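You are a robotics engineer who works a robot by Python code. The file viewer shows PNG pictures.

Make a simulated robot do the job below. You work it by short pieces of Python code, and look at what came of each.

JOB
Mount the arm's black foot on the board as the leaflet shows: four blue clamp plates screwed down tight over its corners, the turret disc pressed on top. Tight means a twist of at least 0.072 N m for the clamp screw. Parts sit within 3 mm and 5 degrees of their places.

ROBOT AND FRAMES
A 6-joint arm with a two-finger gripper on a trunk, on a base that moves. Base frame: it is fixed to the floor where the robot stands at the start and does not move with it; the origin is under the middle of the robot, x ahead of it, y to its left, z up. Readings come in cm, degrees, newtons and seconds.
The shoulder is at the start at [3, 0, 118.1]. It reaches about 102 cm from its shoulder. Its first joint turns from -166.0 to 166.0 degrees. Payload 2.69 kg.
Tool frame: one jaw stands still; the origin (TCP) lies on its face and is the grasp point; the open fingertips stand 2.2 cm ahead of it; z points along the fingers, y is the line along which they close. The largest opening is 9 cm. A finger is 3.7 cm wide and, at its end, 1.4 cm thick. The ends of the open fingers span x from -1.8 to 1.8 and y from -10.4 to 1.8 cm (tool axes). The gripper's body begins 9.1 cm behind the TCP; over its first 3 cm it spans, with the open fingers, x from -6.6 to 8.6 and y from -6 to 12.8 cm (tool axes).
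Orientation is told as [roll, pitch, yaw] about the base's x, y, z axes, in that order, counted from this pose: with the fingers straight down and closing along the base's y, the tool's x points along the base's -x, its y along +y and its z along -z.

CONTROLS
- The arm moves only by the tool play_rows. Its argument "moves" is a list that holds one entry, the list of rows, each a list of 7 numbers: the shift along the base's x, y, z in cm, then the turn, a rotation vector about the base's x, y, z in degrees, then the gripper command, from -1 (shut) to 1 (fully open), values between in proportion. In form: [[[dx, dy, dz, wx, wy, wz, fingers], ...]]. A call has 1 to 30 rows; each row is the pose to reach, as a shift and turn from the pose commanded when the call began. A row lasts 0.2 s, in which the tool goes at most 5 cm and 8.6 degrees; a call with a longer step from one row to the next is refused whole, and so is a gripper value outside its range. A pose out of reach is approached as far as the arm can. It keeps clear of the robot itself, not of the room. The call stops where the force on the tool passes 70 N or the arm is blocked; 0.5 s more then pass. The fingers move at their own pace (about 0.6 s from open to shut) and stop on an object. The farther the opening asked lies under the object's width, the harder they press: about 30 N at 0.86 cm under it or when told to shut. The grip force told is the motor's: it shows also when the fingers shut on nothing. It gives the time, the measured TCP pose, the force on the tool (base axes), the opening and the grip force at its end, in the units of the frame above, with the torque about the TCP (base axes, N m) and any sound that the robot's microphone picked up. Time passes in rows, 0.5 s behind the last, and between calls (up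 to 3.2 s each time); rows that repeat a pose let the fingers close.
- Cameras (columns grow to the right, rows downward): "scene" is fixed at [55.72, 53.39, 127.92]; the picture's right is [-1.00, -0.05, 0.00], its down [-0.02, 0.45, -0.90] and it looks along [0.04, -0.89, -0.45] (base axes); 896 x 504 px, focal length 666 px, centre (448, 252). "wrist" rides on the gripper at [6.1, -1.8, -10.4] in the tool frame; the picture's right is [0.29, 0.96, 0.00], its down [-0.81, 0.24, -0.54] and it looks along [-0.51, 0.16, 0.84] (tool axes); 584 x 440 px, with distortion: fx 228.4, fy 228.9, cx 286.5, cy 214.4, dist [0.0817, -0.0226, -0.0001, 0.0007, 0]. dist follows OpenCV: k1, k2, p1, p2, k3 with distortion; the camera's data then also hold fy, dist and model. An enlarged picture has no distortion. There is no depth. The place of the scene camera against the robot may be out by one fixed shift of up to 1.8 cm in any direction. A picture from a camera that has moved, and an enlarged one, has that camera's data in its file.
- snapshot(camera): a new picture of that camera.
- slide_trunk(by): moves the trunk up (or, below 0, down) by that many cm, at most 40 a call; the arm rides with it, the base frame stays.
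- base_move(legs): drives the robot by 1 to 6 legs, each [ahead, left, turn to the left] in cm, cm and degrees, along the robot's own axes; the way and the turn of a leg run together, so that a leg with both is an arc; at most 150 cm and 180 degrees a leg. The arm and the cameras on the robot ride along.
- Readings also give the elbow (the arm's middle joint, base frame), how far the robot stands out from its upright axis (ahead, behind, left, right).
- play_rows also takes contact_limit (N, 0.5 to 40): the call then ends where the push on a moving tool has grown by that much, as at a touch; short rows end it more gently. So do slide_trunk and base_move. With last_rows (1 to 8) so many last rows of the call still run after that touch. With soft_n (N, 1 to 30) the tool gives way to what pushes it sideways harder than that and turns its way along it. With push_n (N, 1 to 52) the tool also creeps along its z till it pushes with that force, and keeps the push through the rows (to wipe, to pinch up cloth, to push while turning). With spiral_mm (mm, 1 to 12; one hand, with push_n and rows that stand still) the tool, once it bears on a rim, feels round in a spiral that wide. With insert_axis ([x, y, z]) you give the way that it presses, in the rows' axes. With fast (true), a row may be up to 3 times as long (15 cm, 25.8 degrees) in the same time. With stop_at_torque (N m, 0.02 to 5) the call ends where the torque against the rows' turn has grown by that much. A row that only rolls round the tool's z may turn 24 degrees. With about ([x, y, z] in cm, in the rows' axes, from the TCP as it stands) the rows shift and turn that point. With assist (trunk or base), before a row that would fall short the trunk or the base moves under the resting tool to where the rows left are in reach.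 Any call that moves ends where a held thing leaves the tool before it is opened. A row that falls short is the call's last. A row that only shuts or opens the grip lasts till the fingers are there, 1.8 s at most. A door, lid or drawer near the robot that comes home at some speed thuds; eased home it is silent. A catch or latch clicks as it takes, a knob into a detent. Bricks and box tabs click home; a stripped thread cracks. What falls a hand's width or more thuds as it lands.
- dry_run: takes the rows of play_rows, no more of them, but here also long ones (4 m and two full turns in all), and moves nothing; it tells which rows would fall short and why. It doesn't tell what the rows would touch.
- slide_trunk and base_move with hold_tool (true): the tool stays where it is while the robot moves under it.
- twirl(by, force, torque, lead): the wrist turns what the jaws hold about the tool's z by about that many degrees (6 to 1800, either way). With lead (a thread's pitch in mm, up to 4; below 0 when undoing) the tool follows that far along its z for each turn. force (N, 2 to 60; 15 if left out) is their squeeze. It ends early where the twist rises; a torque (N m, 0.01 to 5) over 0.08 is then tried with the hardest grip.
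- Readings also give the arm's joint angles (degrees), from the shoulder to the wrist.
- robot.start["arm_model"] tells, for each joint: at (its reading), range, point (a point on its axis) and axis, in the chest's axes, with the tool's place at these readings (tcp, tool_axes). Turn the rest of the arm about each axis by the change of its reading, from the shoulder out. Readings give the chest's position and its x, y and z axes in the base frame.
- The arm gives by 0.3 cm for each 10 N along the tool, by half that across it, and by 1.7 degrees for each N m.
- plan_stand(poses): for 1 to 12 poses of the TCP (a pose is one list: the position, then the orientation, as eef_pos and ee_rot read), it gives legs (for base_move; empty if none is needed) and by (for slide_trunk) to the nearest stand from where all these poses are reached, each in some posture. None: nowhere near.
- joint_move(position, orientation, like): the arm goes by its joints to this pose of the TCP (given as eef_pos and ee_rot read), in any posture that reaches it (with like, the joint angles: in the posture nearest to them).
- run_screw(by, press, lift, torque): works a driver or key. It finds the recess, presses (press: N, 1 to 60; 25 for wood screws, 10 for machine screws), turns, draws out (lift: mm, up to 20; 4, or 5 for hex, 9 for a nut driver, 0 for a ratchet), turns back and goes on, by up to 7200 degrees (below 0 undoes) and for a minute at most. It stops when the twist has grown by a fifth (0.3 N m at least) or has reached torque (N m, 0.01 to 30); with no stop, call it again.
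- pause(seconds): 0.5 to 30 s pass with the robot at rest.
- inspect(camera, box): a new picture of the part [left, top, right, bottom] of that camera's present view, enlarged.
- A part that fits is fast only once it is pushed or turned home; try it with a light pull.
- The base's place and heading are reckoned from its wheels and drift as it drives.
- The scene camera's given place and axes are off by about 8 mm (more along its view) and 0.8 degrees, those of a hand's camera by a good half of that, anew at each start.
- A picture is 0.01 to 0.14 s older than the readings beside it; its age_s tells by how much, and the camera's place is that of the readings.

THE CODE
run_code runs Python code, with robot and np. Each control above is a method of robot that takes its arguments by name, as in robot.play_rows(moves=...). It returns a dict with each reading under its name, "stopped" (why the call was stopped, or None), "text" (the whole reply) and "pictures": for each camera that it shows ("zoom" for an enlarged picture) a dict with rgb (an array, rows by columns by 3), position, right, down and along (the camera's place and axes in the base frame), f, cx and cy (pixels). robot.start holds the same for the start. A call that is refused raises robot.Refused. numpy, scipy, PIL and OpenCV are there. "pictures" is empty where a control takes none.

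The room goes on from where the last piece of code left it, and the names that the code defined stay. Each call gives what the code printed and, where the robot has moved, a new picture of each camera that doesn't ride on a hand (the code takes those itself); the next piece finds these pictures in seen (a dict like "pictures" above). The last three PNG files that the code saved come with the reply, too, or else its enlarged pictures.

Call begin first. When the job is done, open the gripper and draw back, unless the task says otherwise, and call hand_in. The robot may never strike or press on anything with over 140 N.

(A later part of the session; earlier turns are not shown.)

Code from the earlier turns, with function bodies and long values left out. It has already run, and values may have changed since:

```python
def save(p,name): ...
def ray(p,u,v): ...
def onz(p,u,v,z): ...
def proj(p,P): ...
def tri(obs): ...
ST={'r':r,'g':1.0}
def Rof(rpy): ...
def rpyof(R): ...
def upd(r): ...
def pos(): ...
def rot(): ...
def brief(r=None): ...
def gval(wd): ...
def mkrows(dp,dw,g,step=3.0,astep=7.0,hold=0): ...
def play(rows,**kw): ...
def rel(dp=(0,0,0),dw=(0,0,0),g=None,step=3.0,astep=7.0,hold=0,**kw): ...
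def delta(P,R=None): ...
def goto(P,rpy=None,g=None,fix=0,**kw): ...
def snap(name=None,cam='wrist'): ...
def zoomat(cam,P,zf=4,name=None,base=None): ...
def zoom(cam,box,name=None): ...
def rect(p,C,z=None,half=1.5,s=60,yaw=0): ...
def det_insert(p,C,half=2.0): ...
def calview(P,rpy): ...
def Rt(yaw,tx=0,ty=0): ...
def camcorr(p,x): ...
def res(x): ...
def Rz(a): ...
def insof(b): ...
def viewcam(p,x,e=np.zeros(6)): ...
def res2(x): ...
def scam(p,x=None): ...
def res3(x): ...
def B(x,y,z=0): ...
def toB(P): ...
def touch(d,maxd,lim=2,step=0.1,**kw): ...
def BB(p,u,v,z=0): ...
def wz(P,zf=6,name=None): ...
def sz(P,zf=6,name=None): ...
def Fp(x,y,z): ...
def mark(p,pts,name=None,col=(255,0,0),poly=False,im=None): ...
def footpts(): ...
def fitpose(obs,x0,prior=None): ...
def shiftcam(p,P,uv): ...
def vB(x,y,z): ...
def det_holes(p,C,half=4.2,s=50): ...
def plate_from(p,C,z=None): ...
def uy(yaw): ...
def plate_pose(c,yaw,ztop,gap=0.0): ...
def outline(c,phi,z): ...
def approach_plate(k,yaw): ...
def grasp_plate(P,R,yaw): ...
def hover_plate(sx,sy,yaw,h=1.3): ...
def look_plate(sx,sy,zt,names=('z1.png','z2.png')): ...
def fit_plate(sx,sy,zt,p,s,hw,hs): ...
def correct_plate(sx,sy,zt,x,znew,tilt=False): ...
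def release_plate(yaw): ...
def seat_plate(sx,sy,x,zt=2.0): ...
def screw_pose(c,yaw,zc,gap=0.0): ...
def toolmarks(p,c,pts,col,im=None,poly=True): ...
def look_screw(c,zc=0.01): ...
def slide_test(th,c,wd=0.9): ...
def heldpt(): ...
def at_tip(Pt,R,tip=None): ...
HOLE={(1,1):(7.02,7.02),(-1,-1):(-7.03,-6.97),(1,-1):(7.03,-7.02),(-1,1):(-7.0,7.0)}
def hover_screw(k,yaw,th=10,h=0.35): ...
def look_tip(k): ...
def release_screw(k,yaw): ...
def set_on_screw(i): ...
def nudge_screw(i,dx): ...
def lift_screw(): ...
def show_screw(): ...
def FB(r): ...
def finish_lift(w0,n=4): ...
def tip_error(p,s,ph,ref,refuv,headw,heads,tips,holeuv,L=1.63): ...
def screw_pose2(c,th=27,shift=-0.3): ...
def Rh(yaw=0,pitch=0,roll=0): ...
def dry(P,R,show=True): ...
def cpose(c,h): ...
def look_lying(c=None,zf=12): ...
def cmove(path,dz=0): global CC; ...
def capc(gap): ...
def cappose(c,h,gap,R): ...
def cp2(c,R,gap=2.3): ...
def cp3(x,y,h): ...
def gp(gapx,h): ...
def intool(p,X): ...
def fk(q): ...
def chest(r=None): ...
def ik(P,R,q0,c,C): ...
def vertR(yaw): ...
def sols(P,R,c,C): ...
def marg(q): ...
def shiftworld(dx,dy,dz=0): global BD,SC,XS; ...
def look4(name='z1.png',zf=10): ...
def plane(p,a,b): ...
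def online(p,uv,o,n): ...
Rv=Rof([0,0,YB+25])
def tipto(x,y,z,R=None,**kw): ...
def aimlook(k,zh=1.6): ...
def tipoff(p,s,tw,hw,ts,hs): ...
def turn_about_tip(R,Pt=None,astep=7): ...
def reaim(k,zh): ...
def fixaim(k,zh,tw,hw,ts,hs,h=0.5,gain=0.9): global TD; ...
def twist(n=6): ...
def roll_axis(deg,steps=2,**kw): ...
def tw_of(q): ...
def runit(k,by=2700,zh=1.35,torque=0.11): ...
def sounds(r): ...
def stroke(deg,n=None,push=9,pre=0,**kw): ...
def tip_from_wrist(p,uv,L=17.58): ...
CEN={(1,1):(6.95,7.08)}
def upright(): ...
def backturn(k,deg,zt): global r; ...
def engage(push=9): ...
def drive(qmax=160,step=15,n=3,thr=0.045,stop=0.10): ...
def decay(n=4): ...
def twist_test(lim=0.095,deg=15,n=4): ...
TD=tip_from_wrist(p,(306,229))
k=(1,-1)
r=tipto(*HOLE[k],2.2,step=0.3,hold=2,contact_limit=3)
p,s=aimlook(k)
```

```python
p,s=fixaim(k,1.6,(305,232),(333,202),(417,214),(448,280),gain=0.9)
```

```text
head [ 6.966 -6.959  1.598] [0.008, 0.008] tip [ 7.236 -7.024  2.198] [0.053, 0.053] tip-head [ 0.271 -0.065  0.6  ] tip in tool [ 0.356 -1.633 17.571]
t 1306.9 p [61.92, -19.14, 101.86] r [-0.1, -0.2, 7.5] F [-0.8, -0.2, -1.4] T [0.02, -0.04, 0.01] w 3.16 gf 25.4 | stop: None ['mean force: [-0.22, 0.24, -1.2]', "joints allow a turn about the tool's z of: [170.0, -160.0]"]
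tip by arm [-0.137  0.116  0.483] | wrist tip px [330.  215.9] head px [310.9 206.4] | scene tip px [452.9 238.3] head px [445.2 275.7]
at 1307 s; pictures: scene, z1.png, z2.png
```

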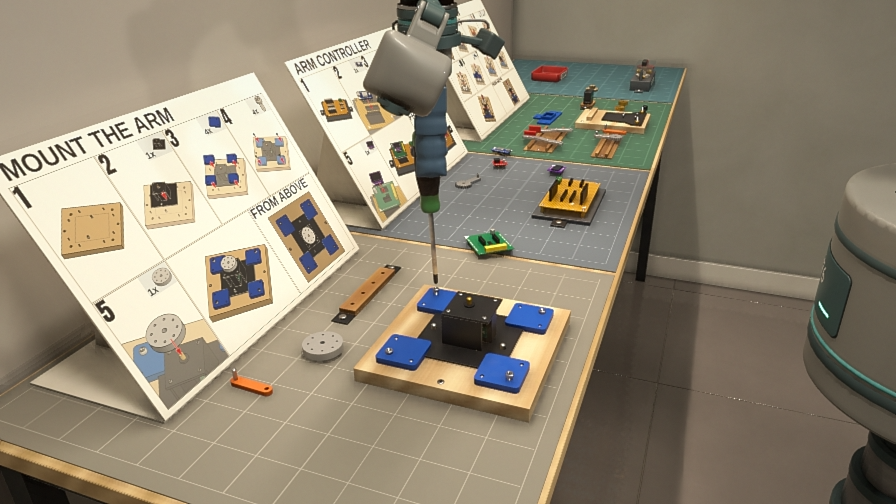

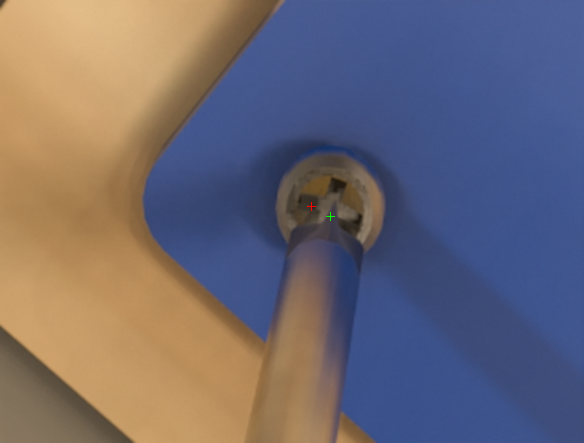

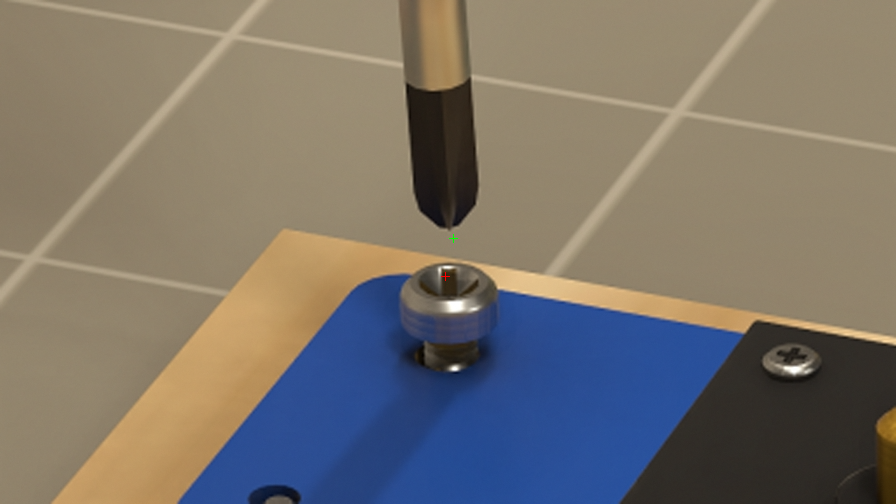

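```python
p,s=runit(k,torque=0.10,zh=1.4)
```

```text
t 1361.1 p [61.58, -20.95, 101.66] r [5.7, -1.3, -131.7] F [0.3, 0.2, -0.3] T [0.0, 0.01, 0.03] w 3.11 gf 24.9 | stop: None ['turned: 483.0']
[-21.4, 39.5, 0.0, 80.8, -6.0, 56.6, 138.5]
tip by arm [-0.263 -0.159  0.431] | wrist tip px [292.1 256.2] head px [318.1 217.9] | scene tip px [477.5 236.5] head px [445.7 280.6]
at 1361 s; pictures: scene, z1.png, z2.png
```

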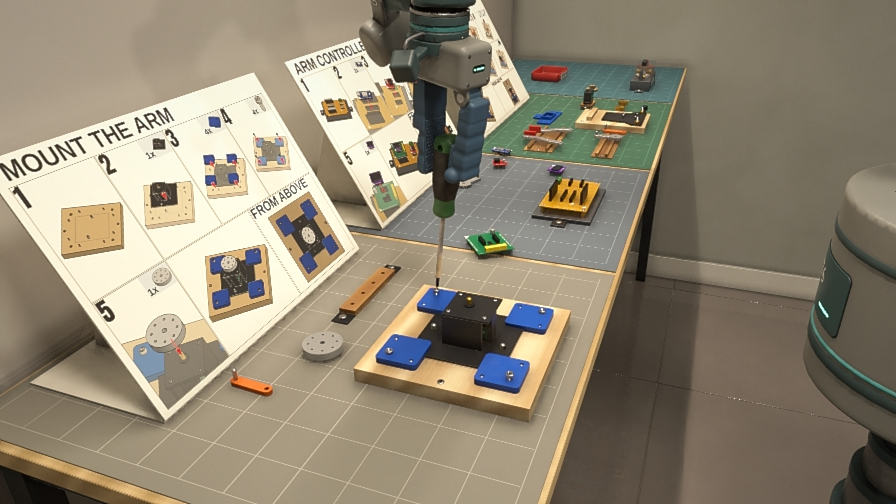

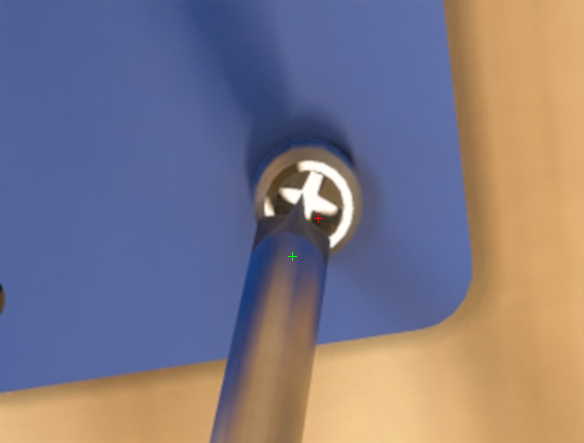

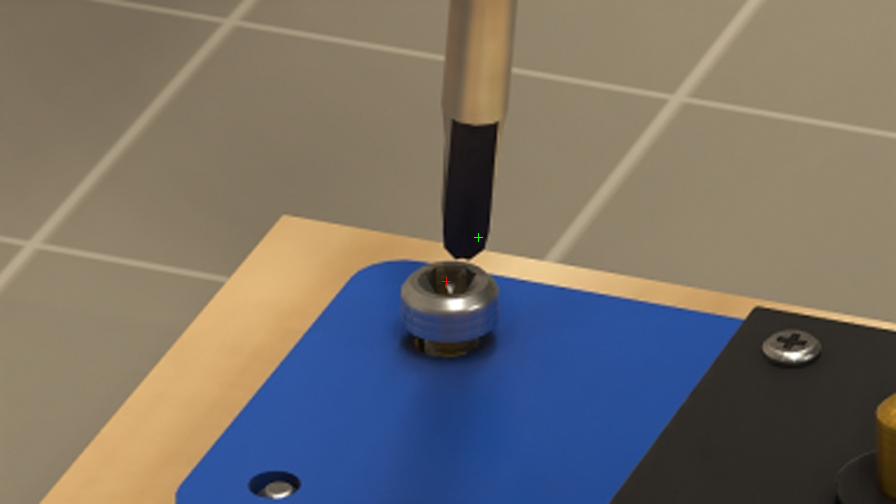

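```python
TD=tip_from_wrist(p,(299,208)); print(TD)
CEN[k]=(6.98,-6.98); HOLE[k]=CEN[k]
r=rel([0,0,0.8],step=0.3,hold=1); r=turn_about_tip(upright())
print(r['joint angles'])
backturn(k,270,1.6)
p,s=aimlook(k,1.49)
```

```text
[ 0.73  -1.676 17.58 ]
[-18.4, 42.3, 0.0, 74.1, -0.1, 63.5, 132.3]
q6 0.2 tip [ 6.84 -6.9   2.47] F [0.2, 0.0, -0.4] twist -0.014 []
q6 -137.0 tip [ 6.86 -6.83  2.51] F [0.3, 0.1, -0.6] twist -0.017 []
tip [ 6.926 -6.932  2.046]
tip by arm [-0.061 -0.033  0.538] | wrist tip px [318.2 235.4] head px [315.4 215.3] | scene tip px [454.9 223.6] head px [448.9 275.1]
at 1371 s; pictures: scene, z1.png, z2.png
```

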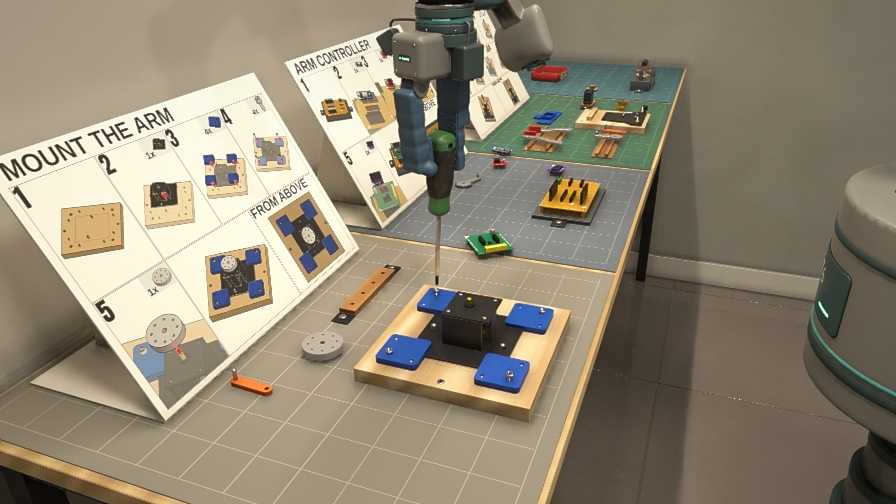

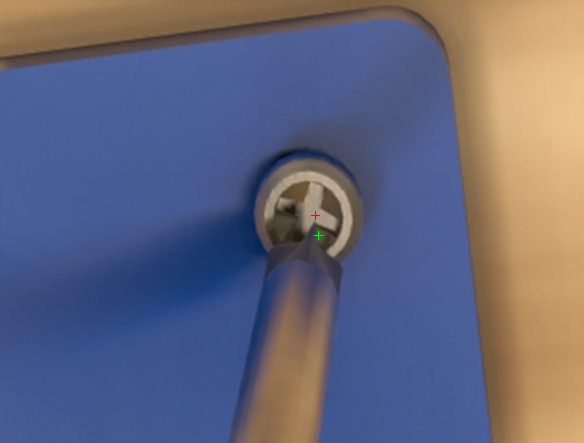

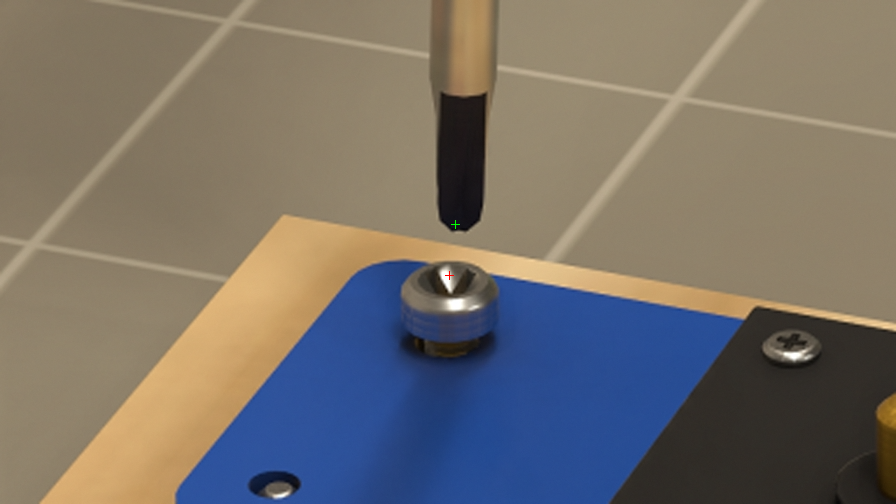

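```python
d=tipoff(p,s,(312,233),(308,212),(458,231),(449,279)); TD=tip_from_wrist(p,(312,233)); print(TD)
r=rel(vB(-d[0]*0.8,-d[1]*0.8,0),step=0.1,hold=1)
engage(8)
TS=np.array([-0.1,-1.65,17.58])
def straighten(over=0.12):
    global TD
    e=TD-TS; e[2]=0; dx=rot()@e; dx[2]=0; n=np.linalg.norm(dx); dx2=dx*(1+over/n)
    rows=[list(dx2*(i+1)/8)+[0,0,0,-1] for i in range(8)]; rows+=[rows[-1]]*2+[list(dx)+[0,0,0,-1]]*4
    r=play(rows,push_n=7); print('F in tool',rot().T@np.array(r['mean force'])); TD=TS.copy()
straighten()
def arc(deg,push=9,**kw):
    """one call, about the upright line through the nominal tip"""
    n=int(np.ceil(abs(deg)/8.45)); c=upright()@TD; rows=[]
    for i in range(1,n+1):
        w=-deg*i/n; rows.append(list(c-Rz(w)@c)+[0,0,w,-1])
    if push: kw['push_n']=push
    r=play(rows,**kw)
    print('q6 %.1f tip'%r['joint angles'][6],toB(pos()+rot()@TD).round(2),'F',r['wrist_force'],'twist %.3f'%tw_of(r),'gf',r['grip_force'],sounds(r))
    return r
for i in range(2):
    r=arc(135,stop_at_torque=0.1)
    if r['stopped']: break
p=wz(B(*HOLE[k],1.4),14,'z1.png'); s=sz(B(*HOLE[k],1.6),14,'z2.png'); print(proj(p,p['TP']+p['TR']@TD))
```

```text
head [ 6.986 -6.931  1.467] [0.027, 0.027] tip [ 6.905 -6.974  1.966] [0.032, 0.032] tip-head [-0.081 -0.043  0.498] tip in tool [ 0.702 -1.706 17.642]
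[ 0.734 -1.731 17.58 ]
engaged: tip [ 7.18 -6.85  1.14] F [-0.38, -0.63, 4.15] []
F in tool [-1.505  1.009 -5.57 ]
q6 -0.3 tip [ 6.9  -6.85  1.1 ] F [0.0, 1.9, 4.8] twist -0.015 gf 24.4 []
q6 132.6 tip [ 7.04 -6.86  1.06] F [0.5, -1.5, 8.4] twist -0.025 gf 24.2 []
[[321.577 191.997]]
at 1385 s; pictures: scene, z1.png, z2.png
```

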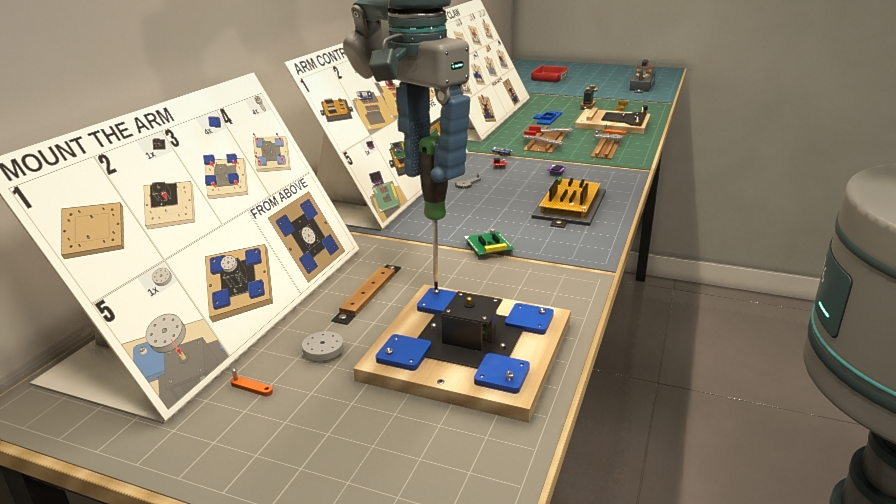

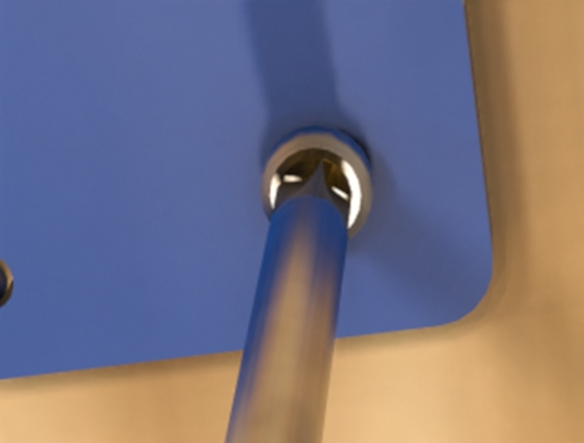

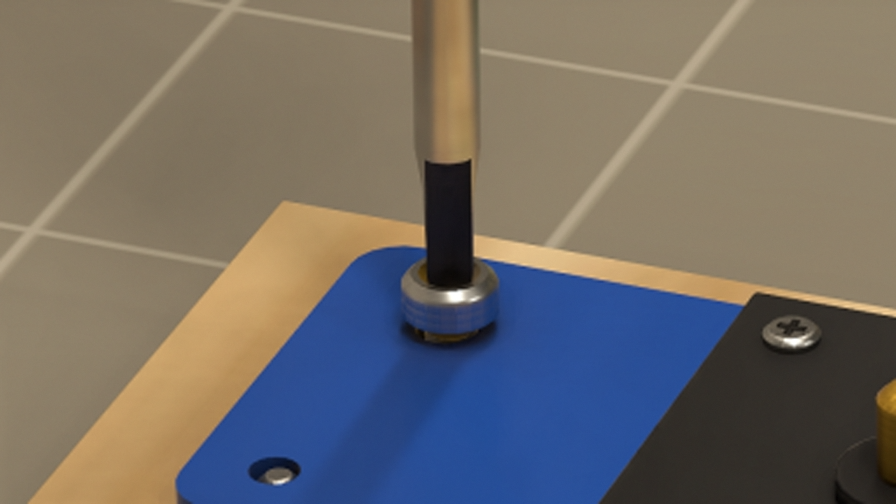

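```python
def cycle(fwd=270,stop=0.09):
    z0=toB(pos()+rot()@TD)[2]
    r=rel([0,0,0.95],step=0.25)
    arc(-135,push=0); arc(-135,push=0)
    r=rel([0,0,-0.5],step=0.2)
    r=play([[0,0,0,0,0,0,-1]]*6,push_n=9); t=toB(pos()+rot()@TD); print('engaged: tip',t.round(2),'was',round(z0,2),'F',r['mean force'])
    if t[2]>z0+0.24 or t[2]<z0-0.3: print('not engaged?'); return 'miss'
    for i in range(2):
        if fwd==0: break
        r=arc(fwd/2,stop_at_torque=stop)
        if r['stopped']: return 'stop'
    return None
for i in range(3):
    res=cycle(); print(res)
    if res: break
p=wz(B(*HOLE[k],1.3),14,'z1.png'); s=sz(B(*HOLE[k],1.6),14,'z2.png'); print(proj(p,p['TP']+p['TR']@TD))
```

```text
q6 0.5 tip [ 6.95 -7.03  1.53] F [-0.1, 0.5, -0.2] twist -0.019 gf 23.9 []
q6 -137.7 tip [ 7.19 -6.88  1.61] F [0.0, 0.4, -0.8] twist -0.014 gf 24.4 []
engaged: tip [ 6.96 -6.97  1.04] was 1.06 F [-1.42, -1.22, 6.53]
q6 -0.2 tip [ 6.92 -6.91  0.97] F [-1.0, 1.6, 7.0] twist 0.014 gf 24.4 []
q6 132.2 tip [ 7.   -6.89  0.94] F [0.3, -1.0, 8.2] twist -0.021 gf 24.4 []
None
q6 0.4 tip [ 6.89 -6.99  1.74] F [0.9, 0.7, -1.6] twist -0.005 gf 24.5 []
q6 -137.5 tip [ 7.11 -6.93  1.6 ] F [-0.7, 0.1, -0.9] twist -0.039 gf 24.2 []
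engaged: tip [ 7.   -6.72  1.29] was 0.94 F [-1.2, -0.25, 7.48]
not engaged?
miss
[[273.98  213.607]]
at 1414 s; pictures: scene, z1.png, z2.png
```

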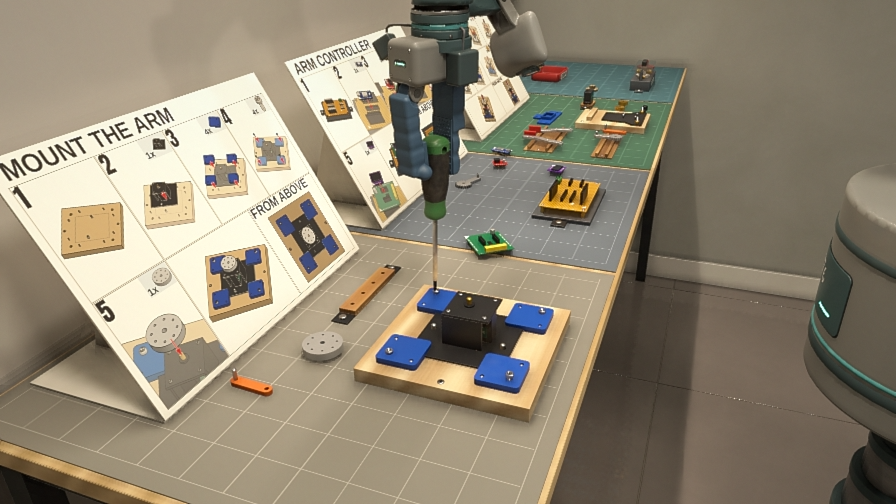

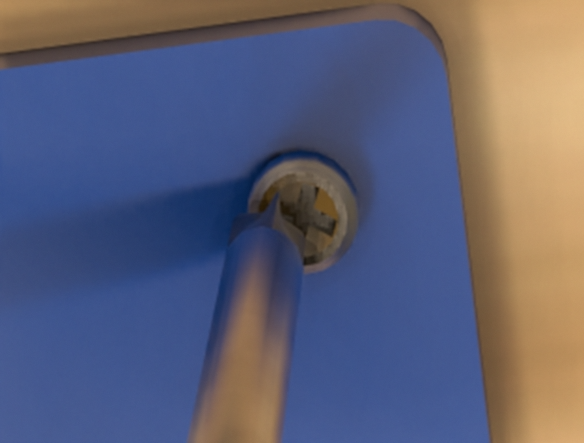

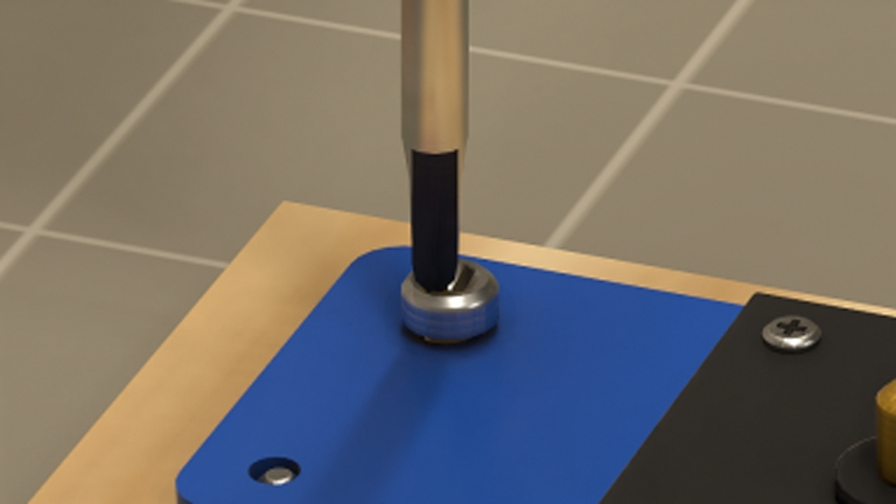

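```python
d=tipoff(p,s,(274,205),(304,213),(435,291),(449,277))
r=rel([0,0,0.6],step=0.2); r=rel(vB(-0.04,-0.24,0),step=0.1,hold=1)
p,s=aimlook(k,1.35)
```

```text
head [ 7.003 -7.027  1.29 ] [0.002, 0.002] tip [ 7.069 -6.801  1.248] [0.019, 0.019] tip-head [ 0.066  0.226 -0.042] tip in tool [-0.054 -1.651 17.615]
tip by arm [ 0.13  -0.068  0.092] | wrist tip px [323.7 208.4] head px [318.3 223.5] | scene tip px [438.7 259.8] head px [449.3 274.3]
at 1416 s; pictures: scene, z1.png, z2.png
```

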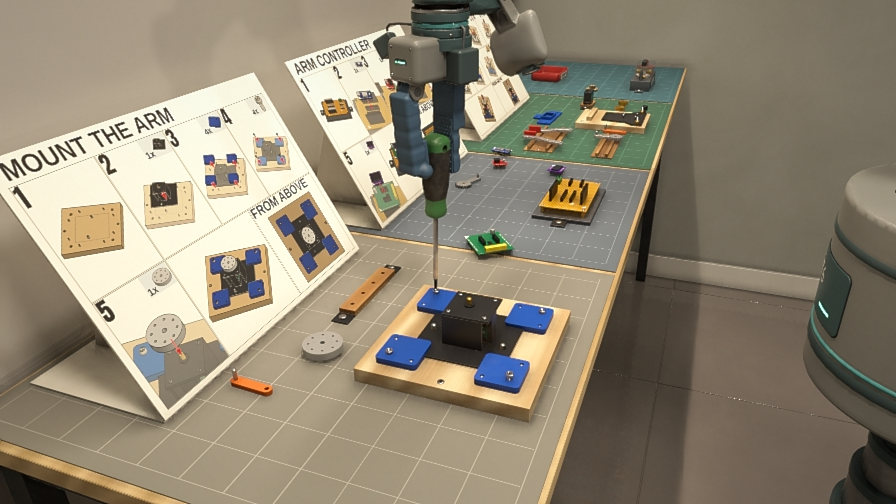

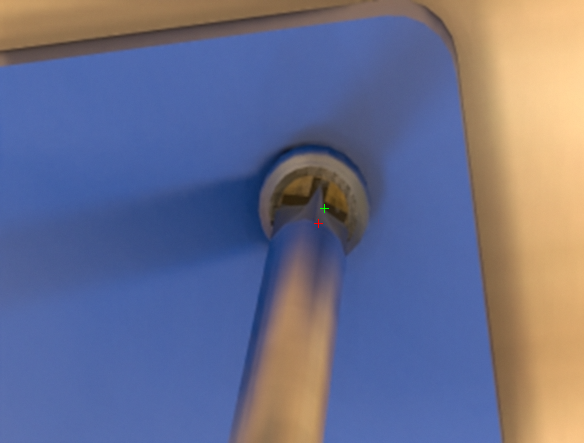

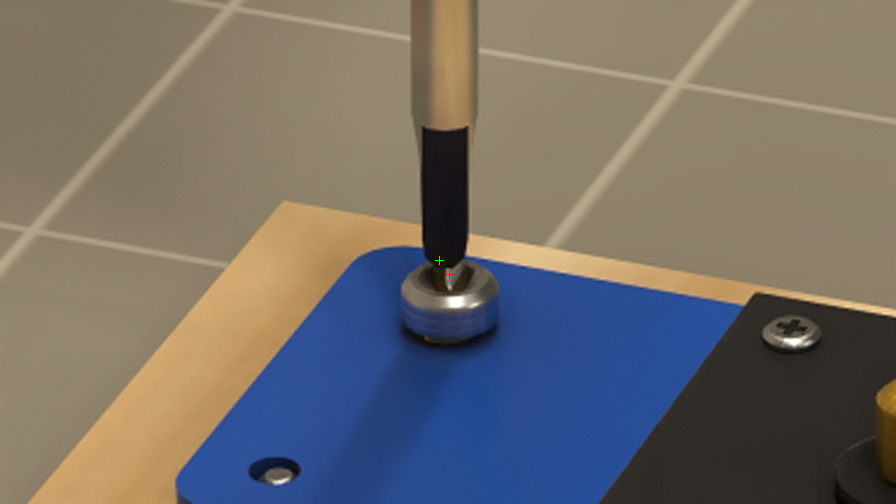

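```python
def centre(k,gain=0.7):
    ts=[]
    for i in range(2):
        r=play([[0,0,0,0,0,0,-1]]); ts.append(toB(pos()+rot()@TD))
    e=np.array(CEN[k])-np.mean(ts,0)[:2]; r=rel(vB(e[0]*gain,e[1]*gain,0),step=0.15); return e
def cycle(k,fwd=270,stop=0.09,back=270):
    z0=toB(pos()+rot()@TD)[2]
    r=rel([0,0,1.1],step=0.25)
    arc(-back/2,push=0); arc(-back/2,push=0)
    e=centre(k)
    r=rel([0,0,-0.65],step=0.2)
    r=play([[0,0,0,0,0,0,-1]]*6,push_n=9); t=toB(pos()+rot()@TD); print('centred by',e.round(2),'engaged: tip',t.round(2),'was',round(z0,2),'F',r['mean force'])
    if t[2]>z0+0.22 or t[2]<z0-0.3: print('not engaged?'); return 'miss'
    for i in range(2):
        if fwd==0: break
        r=arc(fwd/2,stop_at_torque=stop)
        if r['stopped']: return 'stop'
    return None
r=rel(vB(-0.07,0,-0.15),step=0.15); r=play([[0,0,0,0,0,0,-1]]*6,push_n=9); print(toB(pos()+rot()@TD),r['mean force'])
for i in range(2):
    r=arc(135,stop_at_torque=0.09)
    if r['stopped']: break
if not r['stopped']: print(cycle(k))
p=wz(B(*HOLE[k],1.3),14,'z1.png'); s=sz(B(*HOLE[k],1.6),14,'z2.png'); print(proj(p,p['TP']+p['TR']@TD))
```

```text
[ 6.992 -7.018  1.087] [-0.59, -0.39, 6.31]
q6 -0.4 tip [ 6.9  -7.01  1.05] F [0.0, 3.1, 6.6] twist -0.002 gf 23.7 []
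q6 131.5 tip [ 7.07 -6.85  0.87] F [1.0, -0.1, 8.1] twist 0.013 gf 24.1 []
q6 0.5 tip [ 6.79 -7.25  1.66] F [0.4, -0.1, 0.2] twist 0.024 gf 23.9 []
q6 -137.7 tip [ 7.1  -7.03  1.6 ] F [0.9, -0.1, -1.2] twist 0.002 gf 24.8 []
centred by [-0.09  0.05] engaged: tip [ 7.01 -7.01  0.95] was 0.87 F [0.91, -0.59, 6.27]
q6 -0.7 tip [ 6.72 -6.9   0.89] F [1.1, 2.1, 7.3] twist -0.025 gf 23.7 []
q6 132.0 tip [ 7.04 -6.86  0.96] F [3.6, -0.8, 9.3] twist 0.042 gf 23.9 []
None
[[313.629 202.492]]
at 1446 s; pictures: scene, z1.png, z2.png
```

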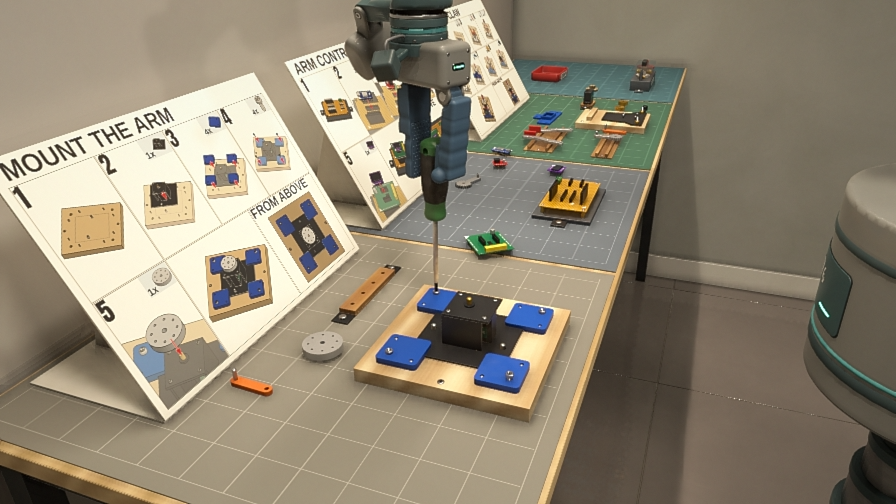

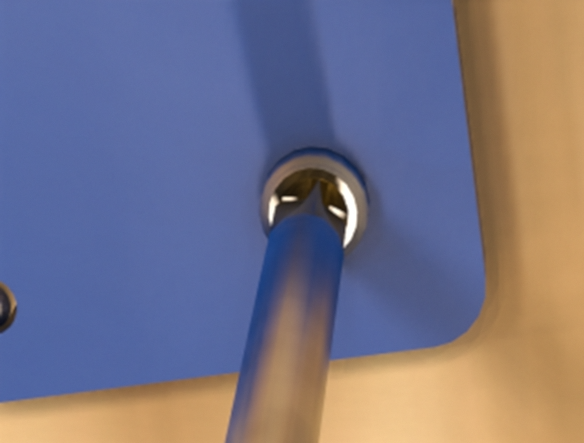

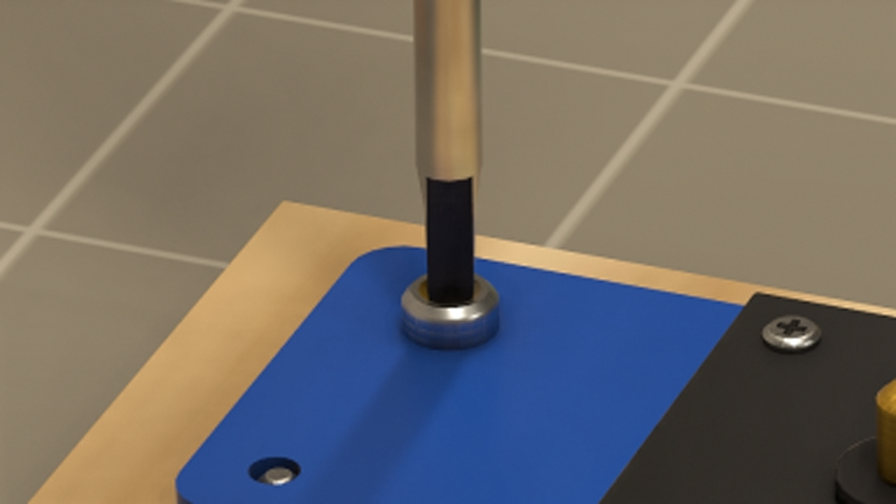

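```python
def finish(k,maxsteps=14):
    """15-degree steps till the twist rises; then unloaded tests till the stop fires"""
    for i in range(maxsteps):
        if ST['r']['joint angles'][6]>135: return 'range'
        r=stroke(15,n=4,push=10,stop_at_torque=0.085)
        if r['stopped'] or tw_of(r)>0.075: return 'rise'
    return 'none'
res=cycle(k,fwd=0); print(res)
if not res: print(finish(k))
p=wz(B(*HOLE[k],1.3),14,'z1.png'); s=sz(B(*HOLE[k],1.6),14,'z2.png')
```

```text
q6 0.2 tip [ 6.66 -7.33  1.65] F [0.6, -0.6, -1.0] twist 0.021 gf 25.1 []
q6 -137.8 tip [ 6.91 -7.16  1.68] F [0.6, 1.4, -1.4] twist -0.028 gf 23.8 []
centred by [0.12 0.04] engaged: tip [ 7.11 -6.99  0.95] was 0.96 F [-0.66, 0.34, 7.44]
None
q6 -122.6 tip [ 6.91 -6.94  0.93] F [-0.2, 1.1, 9.6] twist 0.012 []
q6 -107.1 tip [ 7.11 -6.93  0.88] F [-1.1, 1.6, 9.2] twist 0.010 []
q6 -92.0 tip [ 6.95 -7.08  0.96] F [-1.0, 0.3, 9.9] twist -0.008 []
q6 -76.6 tip [ 7.01 -6.97  0.76] F [-1.5, 0.8, 8.3] twist -0.010 []
q6 -60.7 tip [ 6.92 -7.11  0.85] F [-1.6, 1.3, 9.7] twist 0.001 []
q6 -45.3 tip [ 6.87 -7.03  0.96] F [0.1, 1.2, 9.7] twist 0.033 []
q6 -30.2 tip [ 6.88 -6.87  0.86] F [-1.0, 2.0, 9.6] twist -0.008 []
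q6 -14.9 tip [ 6.96 -7.    0.92] F [-2.3, 0.7, 8.9] twist 0.063 []
q6 -0.2 tip [ 6.81 -7.01  0.92] F [-0.6, 3.6, 9.5] twist 0.088 []
rise
at 1471 s; pictures: scene, z1.png, z2.png
```

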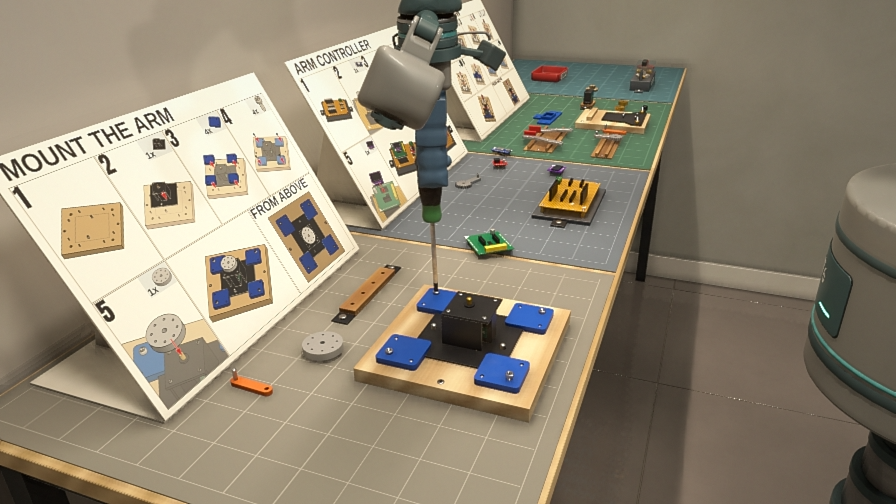

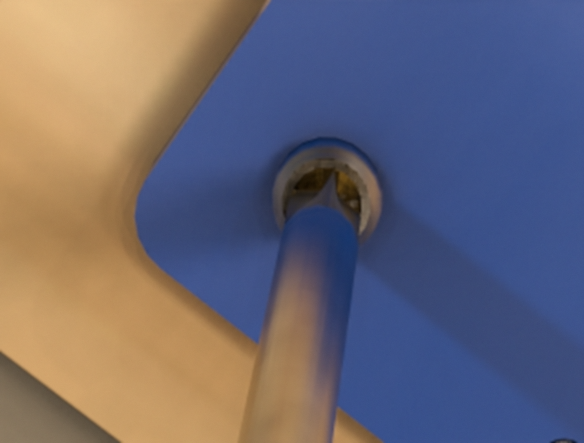

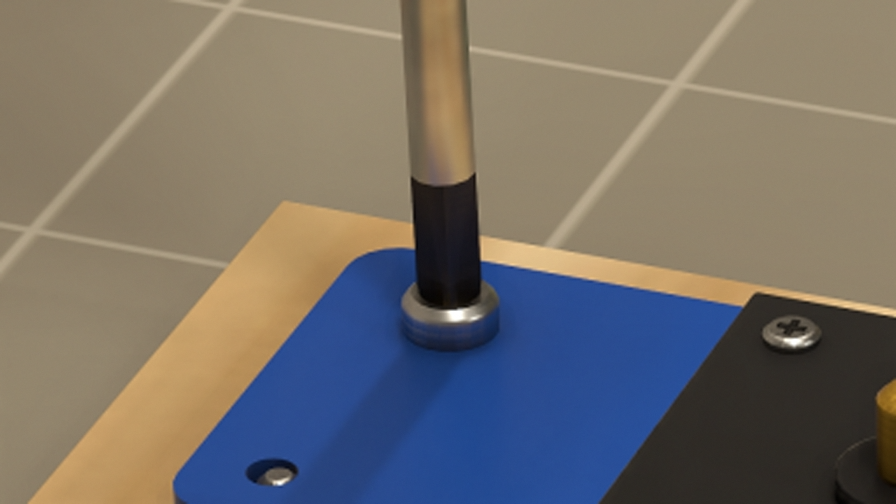

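```python
def ease():
    r=play([[0,0,0,0,0,0,-1]]*4,push_n=10); F=np.array(r['mean force']); F[2]=0
    if np.linalg.norm(F)>1.0:
        r=rel(F*0.08,step=0.1); r=play([[0,0,0,0,0,0,-1]]*4,push_n=10)
    print('side load',F.round(1),'->',r['mean force'])
def final(k):
    ease()
    for i in range(4):
        r=twist_test()
        if r['stopped']: break
    return r
r=final(k)
```

```text
side load [-0.5  2.1  0. ] -> [0.32, 1.4, 8.88]
q6 -1.3 tip [ 6.97 -6.95  0.96] F [-1.2, 1.1, 9.4] twist 0.006 []
    at rest [0.061, 0.049, 0.035, -0.021] mean 0.031
q6 12.8 tip [ 6.95 -6.85  0.93] F [-1.1, 1.3, 10.8] twist 0.069 []
turned 14.3 stopped None
q6 11.3 tip [ 6.97 -6.93  0.87] F [-0.1, 1.5, 9.4] twist -0.016 []
    at rest [0.041, -0.027, -0.004, -0.013] mean -0.001
q6 25.8 tip [ 6.9  -6.89  0.84] F [0.7, 0.9, 7.3] twist 0.095 []
turned 14.5 stopped None
q6 23.7 tip [ 6.79 -6.87  0.94] F [1.2, 0.9, 8.3] twist 0.016 []
    at rest [0.05, 0.015, 0.057, 0.032] mean 0.038
q6 38.6 tip [ 6.91 -6.96  0.92] F [0.4, 1.0, 8.1] twist 0.073 []
turned 14.9 stopped None
q6 36.6 tip [ 6.89 -6.97  0.92] F [-0.5, 1.3, 8.2] twist -0.021 []
    at rest [0.033, 0.027, 0.029, 0.035] mean 0.031
q6 40.4 tip [ 6.94 -7.    0.84] F [-1.0, 0.7, -1.4] twist 0.010 ['stopped in row 3: the torque grew by the amount asked; the commanded pose is now the measured one']
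turned 4.0 stopped stopped in row 3: the torque grew by the amount asked; the commanded pose is now the measured one
at 1495 s; pictures: scene
```

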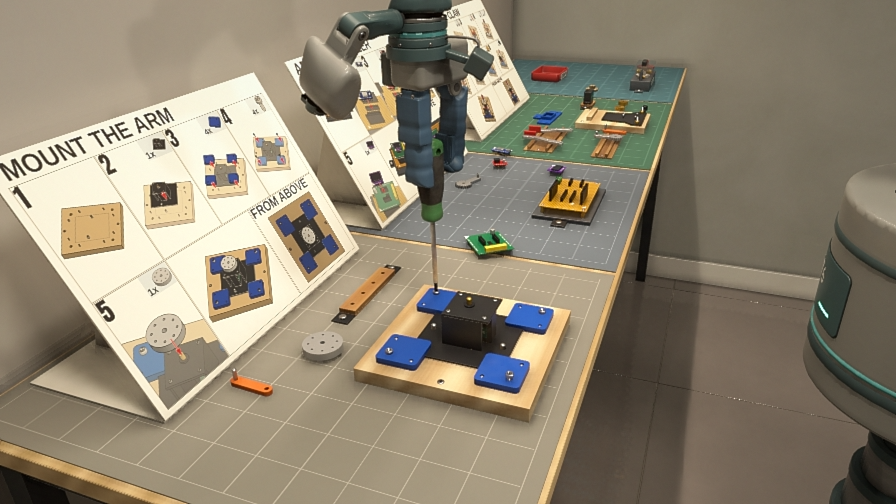

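```python
r=play([[0,0,0,0,0,0,-1]]*5,push_n=10)
r=stroke(8,n=3,push=10,stop_at_torque=0.15)
r=twist_test(lim=0.095,deg=8,n=3)
r=rel([0,0,1.6],step=0.2,hold=1); brief()
s=sz(B(5.8,-5.8,1.0),10,'z3.png')
r=rel([0,0,6],step=1.5)
k=(-1,1); CEN[k]=HOLE[k]
r=tipto(*HOLE[k],8.5,R=upright(),step=2.0,hold=1); print(r['joint angles'])
dq=r['joint angles'][6]+135
arc(-dq/2,push=0);arc(-dq/2,push=0)
r=turn_about_tip(upright(),B(*HOLE[k],3.2)); r=tipto(*HOLE[k],2.15,R=upright(),step=0.3,hold=2,contact_limit=3); brief(); print(r['joint angles'])
p,s=aimlook(k)
```

```text
q6 48.2 tip [ 6.89 -6.95  0.83] F [0.8, 1.3, 9.2] twist 0.055 []
q6 46.8 tip [ 6.98 -6.87  0.84] F [0.3, 0.6, 9.4] twist -0.047 []
    at rest [0.033, 0.088, 0.028, 0.04] mean 0.047
q6 48.9 tip [ 6.93 -6.79  0.98] F [-0.2, 0.1, -1.6] twist 0.003 ['stopped in row 3: the torque grew by the amount asked; the commanded pose is now the measured one']
turned 2.2 stopped stopped in row 3: the torque grew by the amount asked; the commanded pose is now the measured one
t 1504.2 p [63.07, -19.56, 102.32] r [-0.4, 0.0, -45.7] F [-0.1, 0.4, -0.3] T [0.05, -0.02, 0.03] w 3.1 gf 23.7 | stop: None ["joints allow a turn about the tool's z of: [120.0, -220.0]"]
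[-37.7, 32.1, 0.0, 82.8, 0.3, 65.0, 65.6]
q6 -33.8 tip [-7.19  6.97  8.27] F [0.6, 0.0, -1.0] twist 0.024 gf 24.0 []
q6 -136.4 tip [-6.96  6.87  8.37] F [0.0, 0.5, -1.4] twist 0.007 gf 23.9 []
t 1516.8 p [52.11, -4.89, 101.78] r [0.1, 0.2, 155.0] F [-0.2, 0.3, -1.1] T [-0.03, 0.0, 0.01] w 3.1 gf 23.6 | stop: None ['mean force: [0.16, -0.2, -0.81]', "joints allow a turn about the tool's z of: [310.0, -30.0]"]
[-36.1, 32.4, 0.0, 93.0, -0.4, 54.3, -136.4]
tip by arm [-0.142 -0.04   0.471] | wrist tip px [313.  244.7] head px [312.9 213.8] | scene tip px [465.  239.2] head px [443.5 289.8]
at 1517 s; pictures: scene, z3.png, z1.png, z2.png
```

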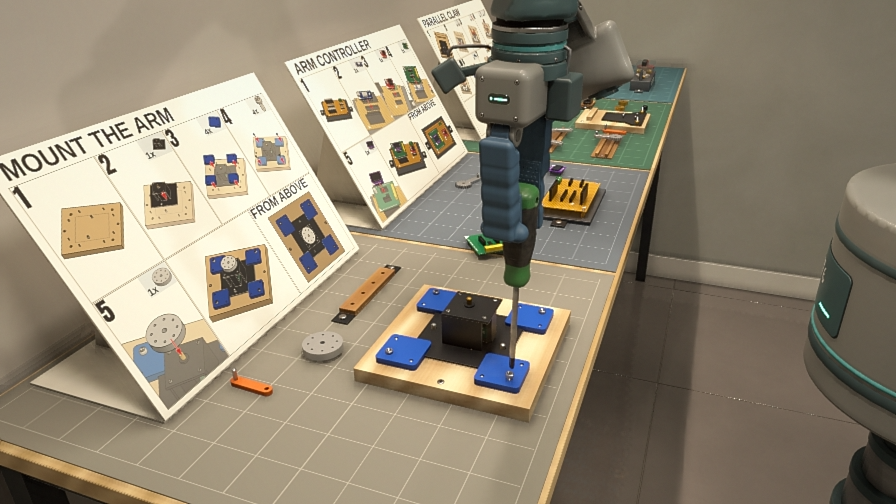

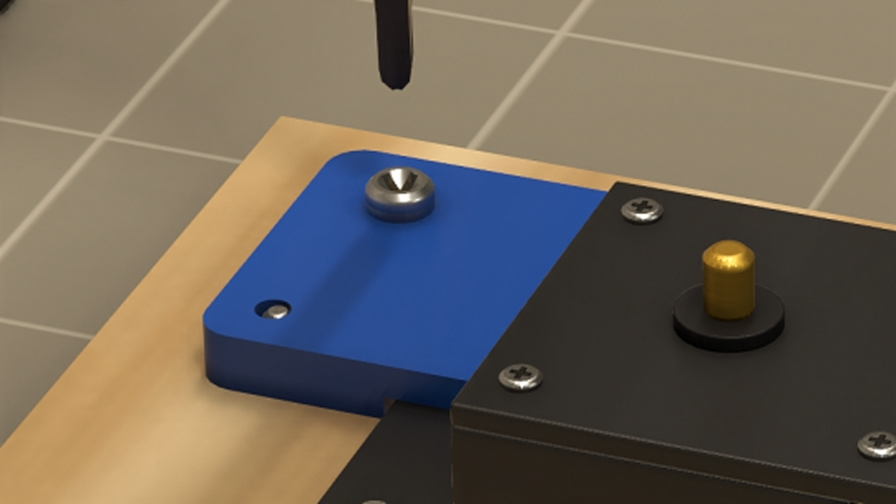

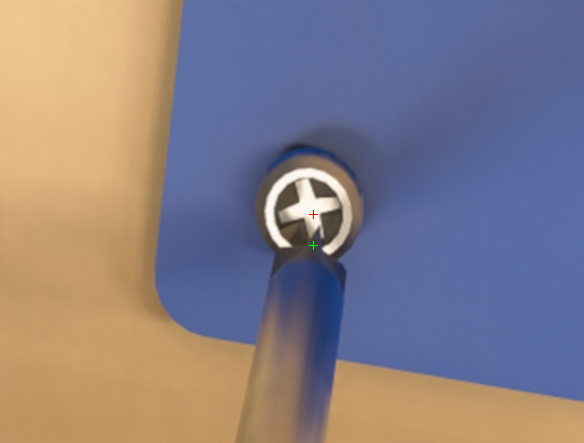

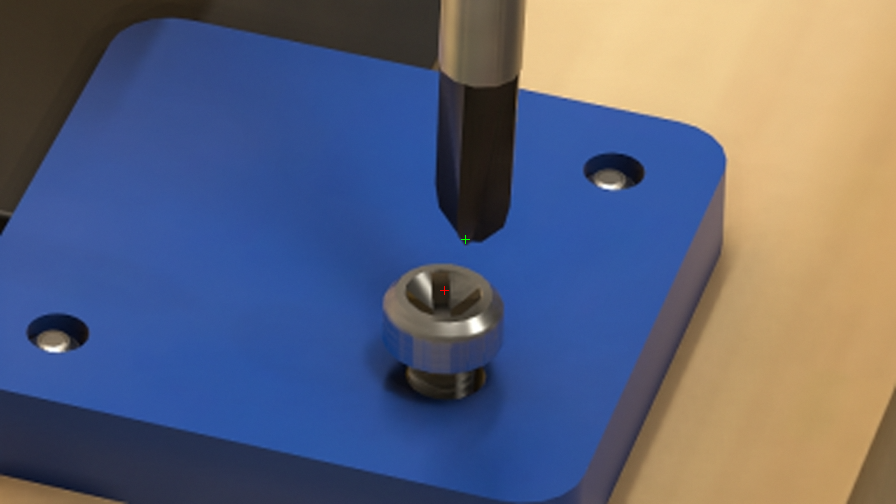

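```python
d=tipoff(p,s,(315,240),(309,211),(472,242),(443,292)); TD=tip_from_wrist(p,(315,240)); print(TD)
arc(-22,push=0)
r=rel(vB(-d[0]*0.9,-d[1]*0.9,0),step=0.1,hold=2)
p,s=aimlook(k)
```

```text
head [-6.996  7.032  1.597] [0.012, 0.012] tip [-7.152  6.936  2.019] [0.04, 0.04] tip-head [-0.156 -0.097  0.423] tip in tool [-0.107 -1.625 17.632]
[-0.06  -1.646 17.58 ]
q6 -158.9 tip [-7.04  7.13  2.12] F [-1.3, -0.1, -0.4] twist -0.021 gf 24.4 []
tip by arm [-0.022  0.138  0.584] | wrist tip px [301.6 212.5] head px [320.7 203.4] | scene tip px [443.1 237.1] head px [443.5 289.8]
at 1519 s; pictures: scene, z1.png, z2.png
```

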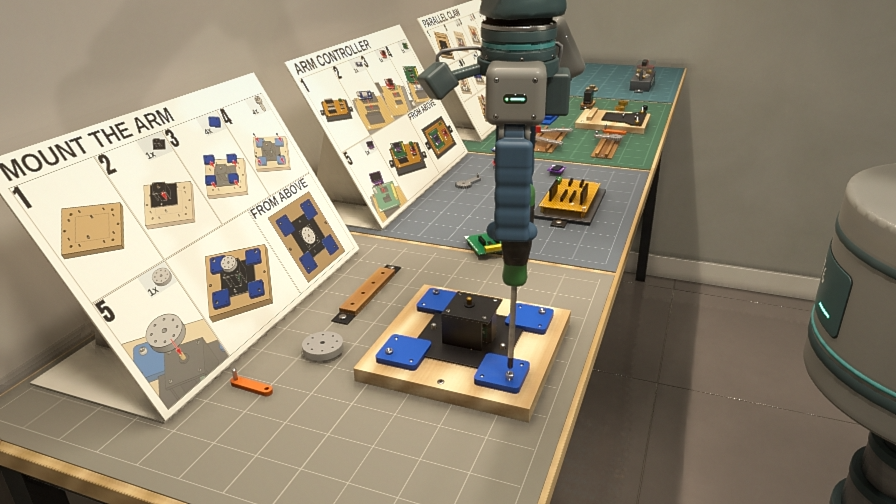

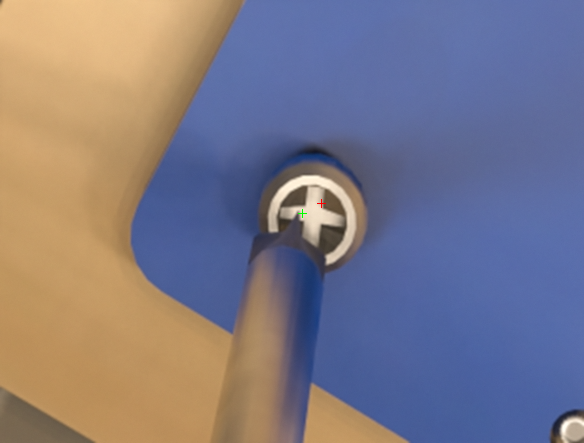

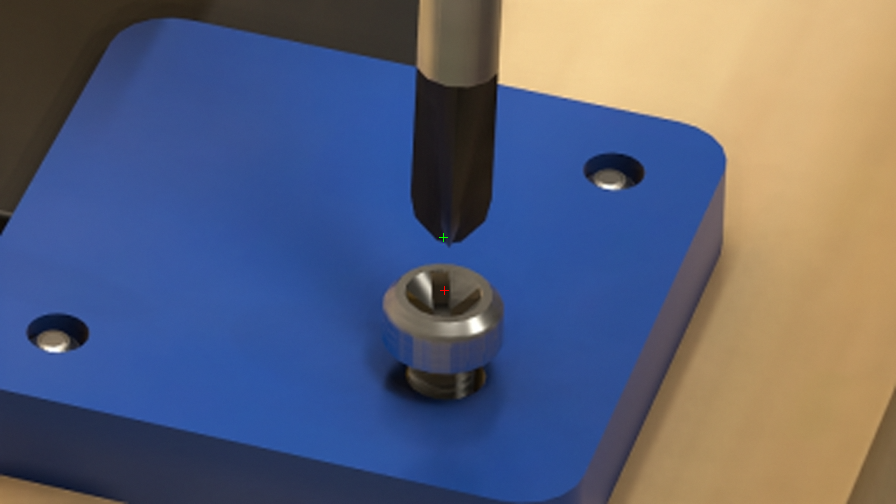

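```python
d=tipoff(p,s,(296,223),(312,217),(450,243),(443,292))
r=rel(vB(-d[0]*0.8,-d[1]*0.8,0),step=0.1,hold=1)
engage(9)
for i in range(2):
    r=arc(135,stop_at_torque=0.09)
    if r['stopped']: break
p=wz(B(*HOLE[k],1.5),14,'z1.png'); s=sz(B(*HOLE[k],1.9),14,'z2.png'); print(proj(p,p['TP']+p['TR']@TD))
```

```text
head [-7.067  7.035  1.635] [0.058, 0.058] tip [-7.101  7.143  2.156] [0.02, 0.02] tip-head [-0.034  0.108  0.522] tip in tool [-0.135 -1.67  17.607]
engaged: tip [-6.82  7.06  1.22] F [-0.4, -0.72, 5.57] []
q6 -20.5 tip [-7.07  6.99  1.31] F [-2.8, -0.3, 8.6] twist 0.040 gf 24.1 []
q6 111.9 tip [-7.1   7.12  1.18] F [-0.2, -0.3, 7.1] twist -0.035 gf 23.8 []
[[307.364 193.345]]
at 1530 s; pictures: scene, z1.png, z2.png
```

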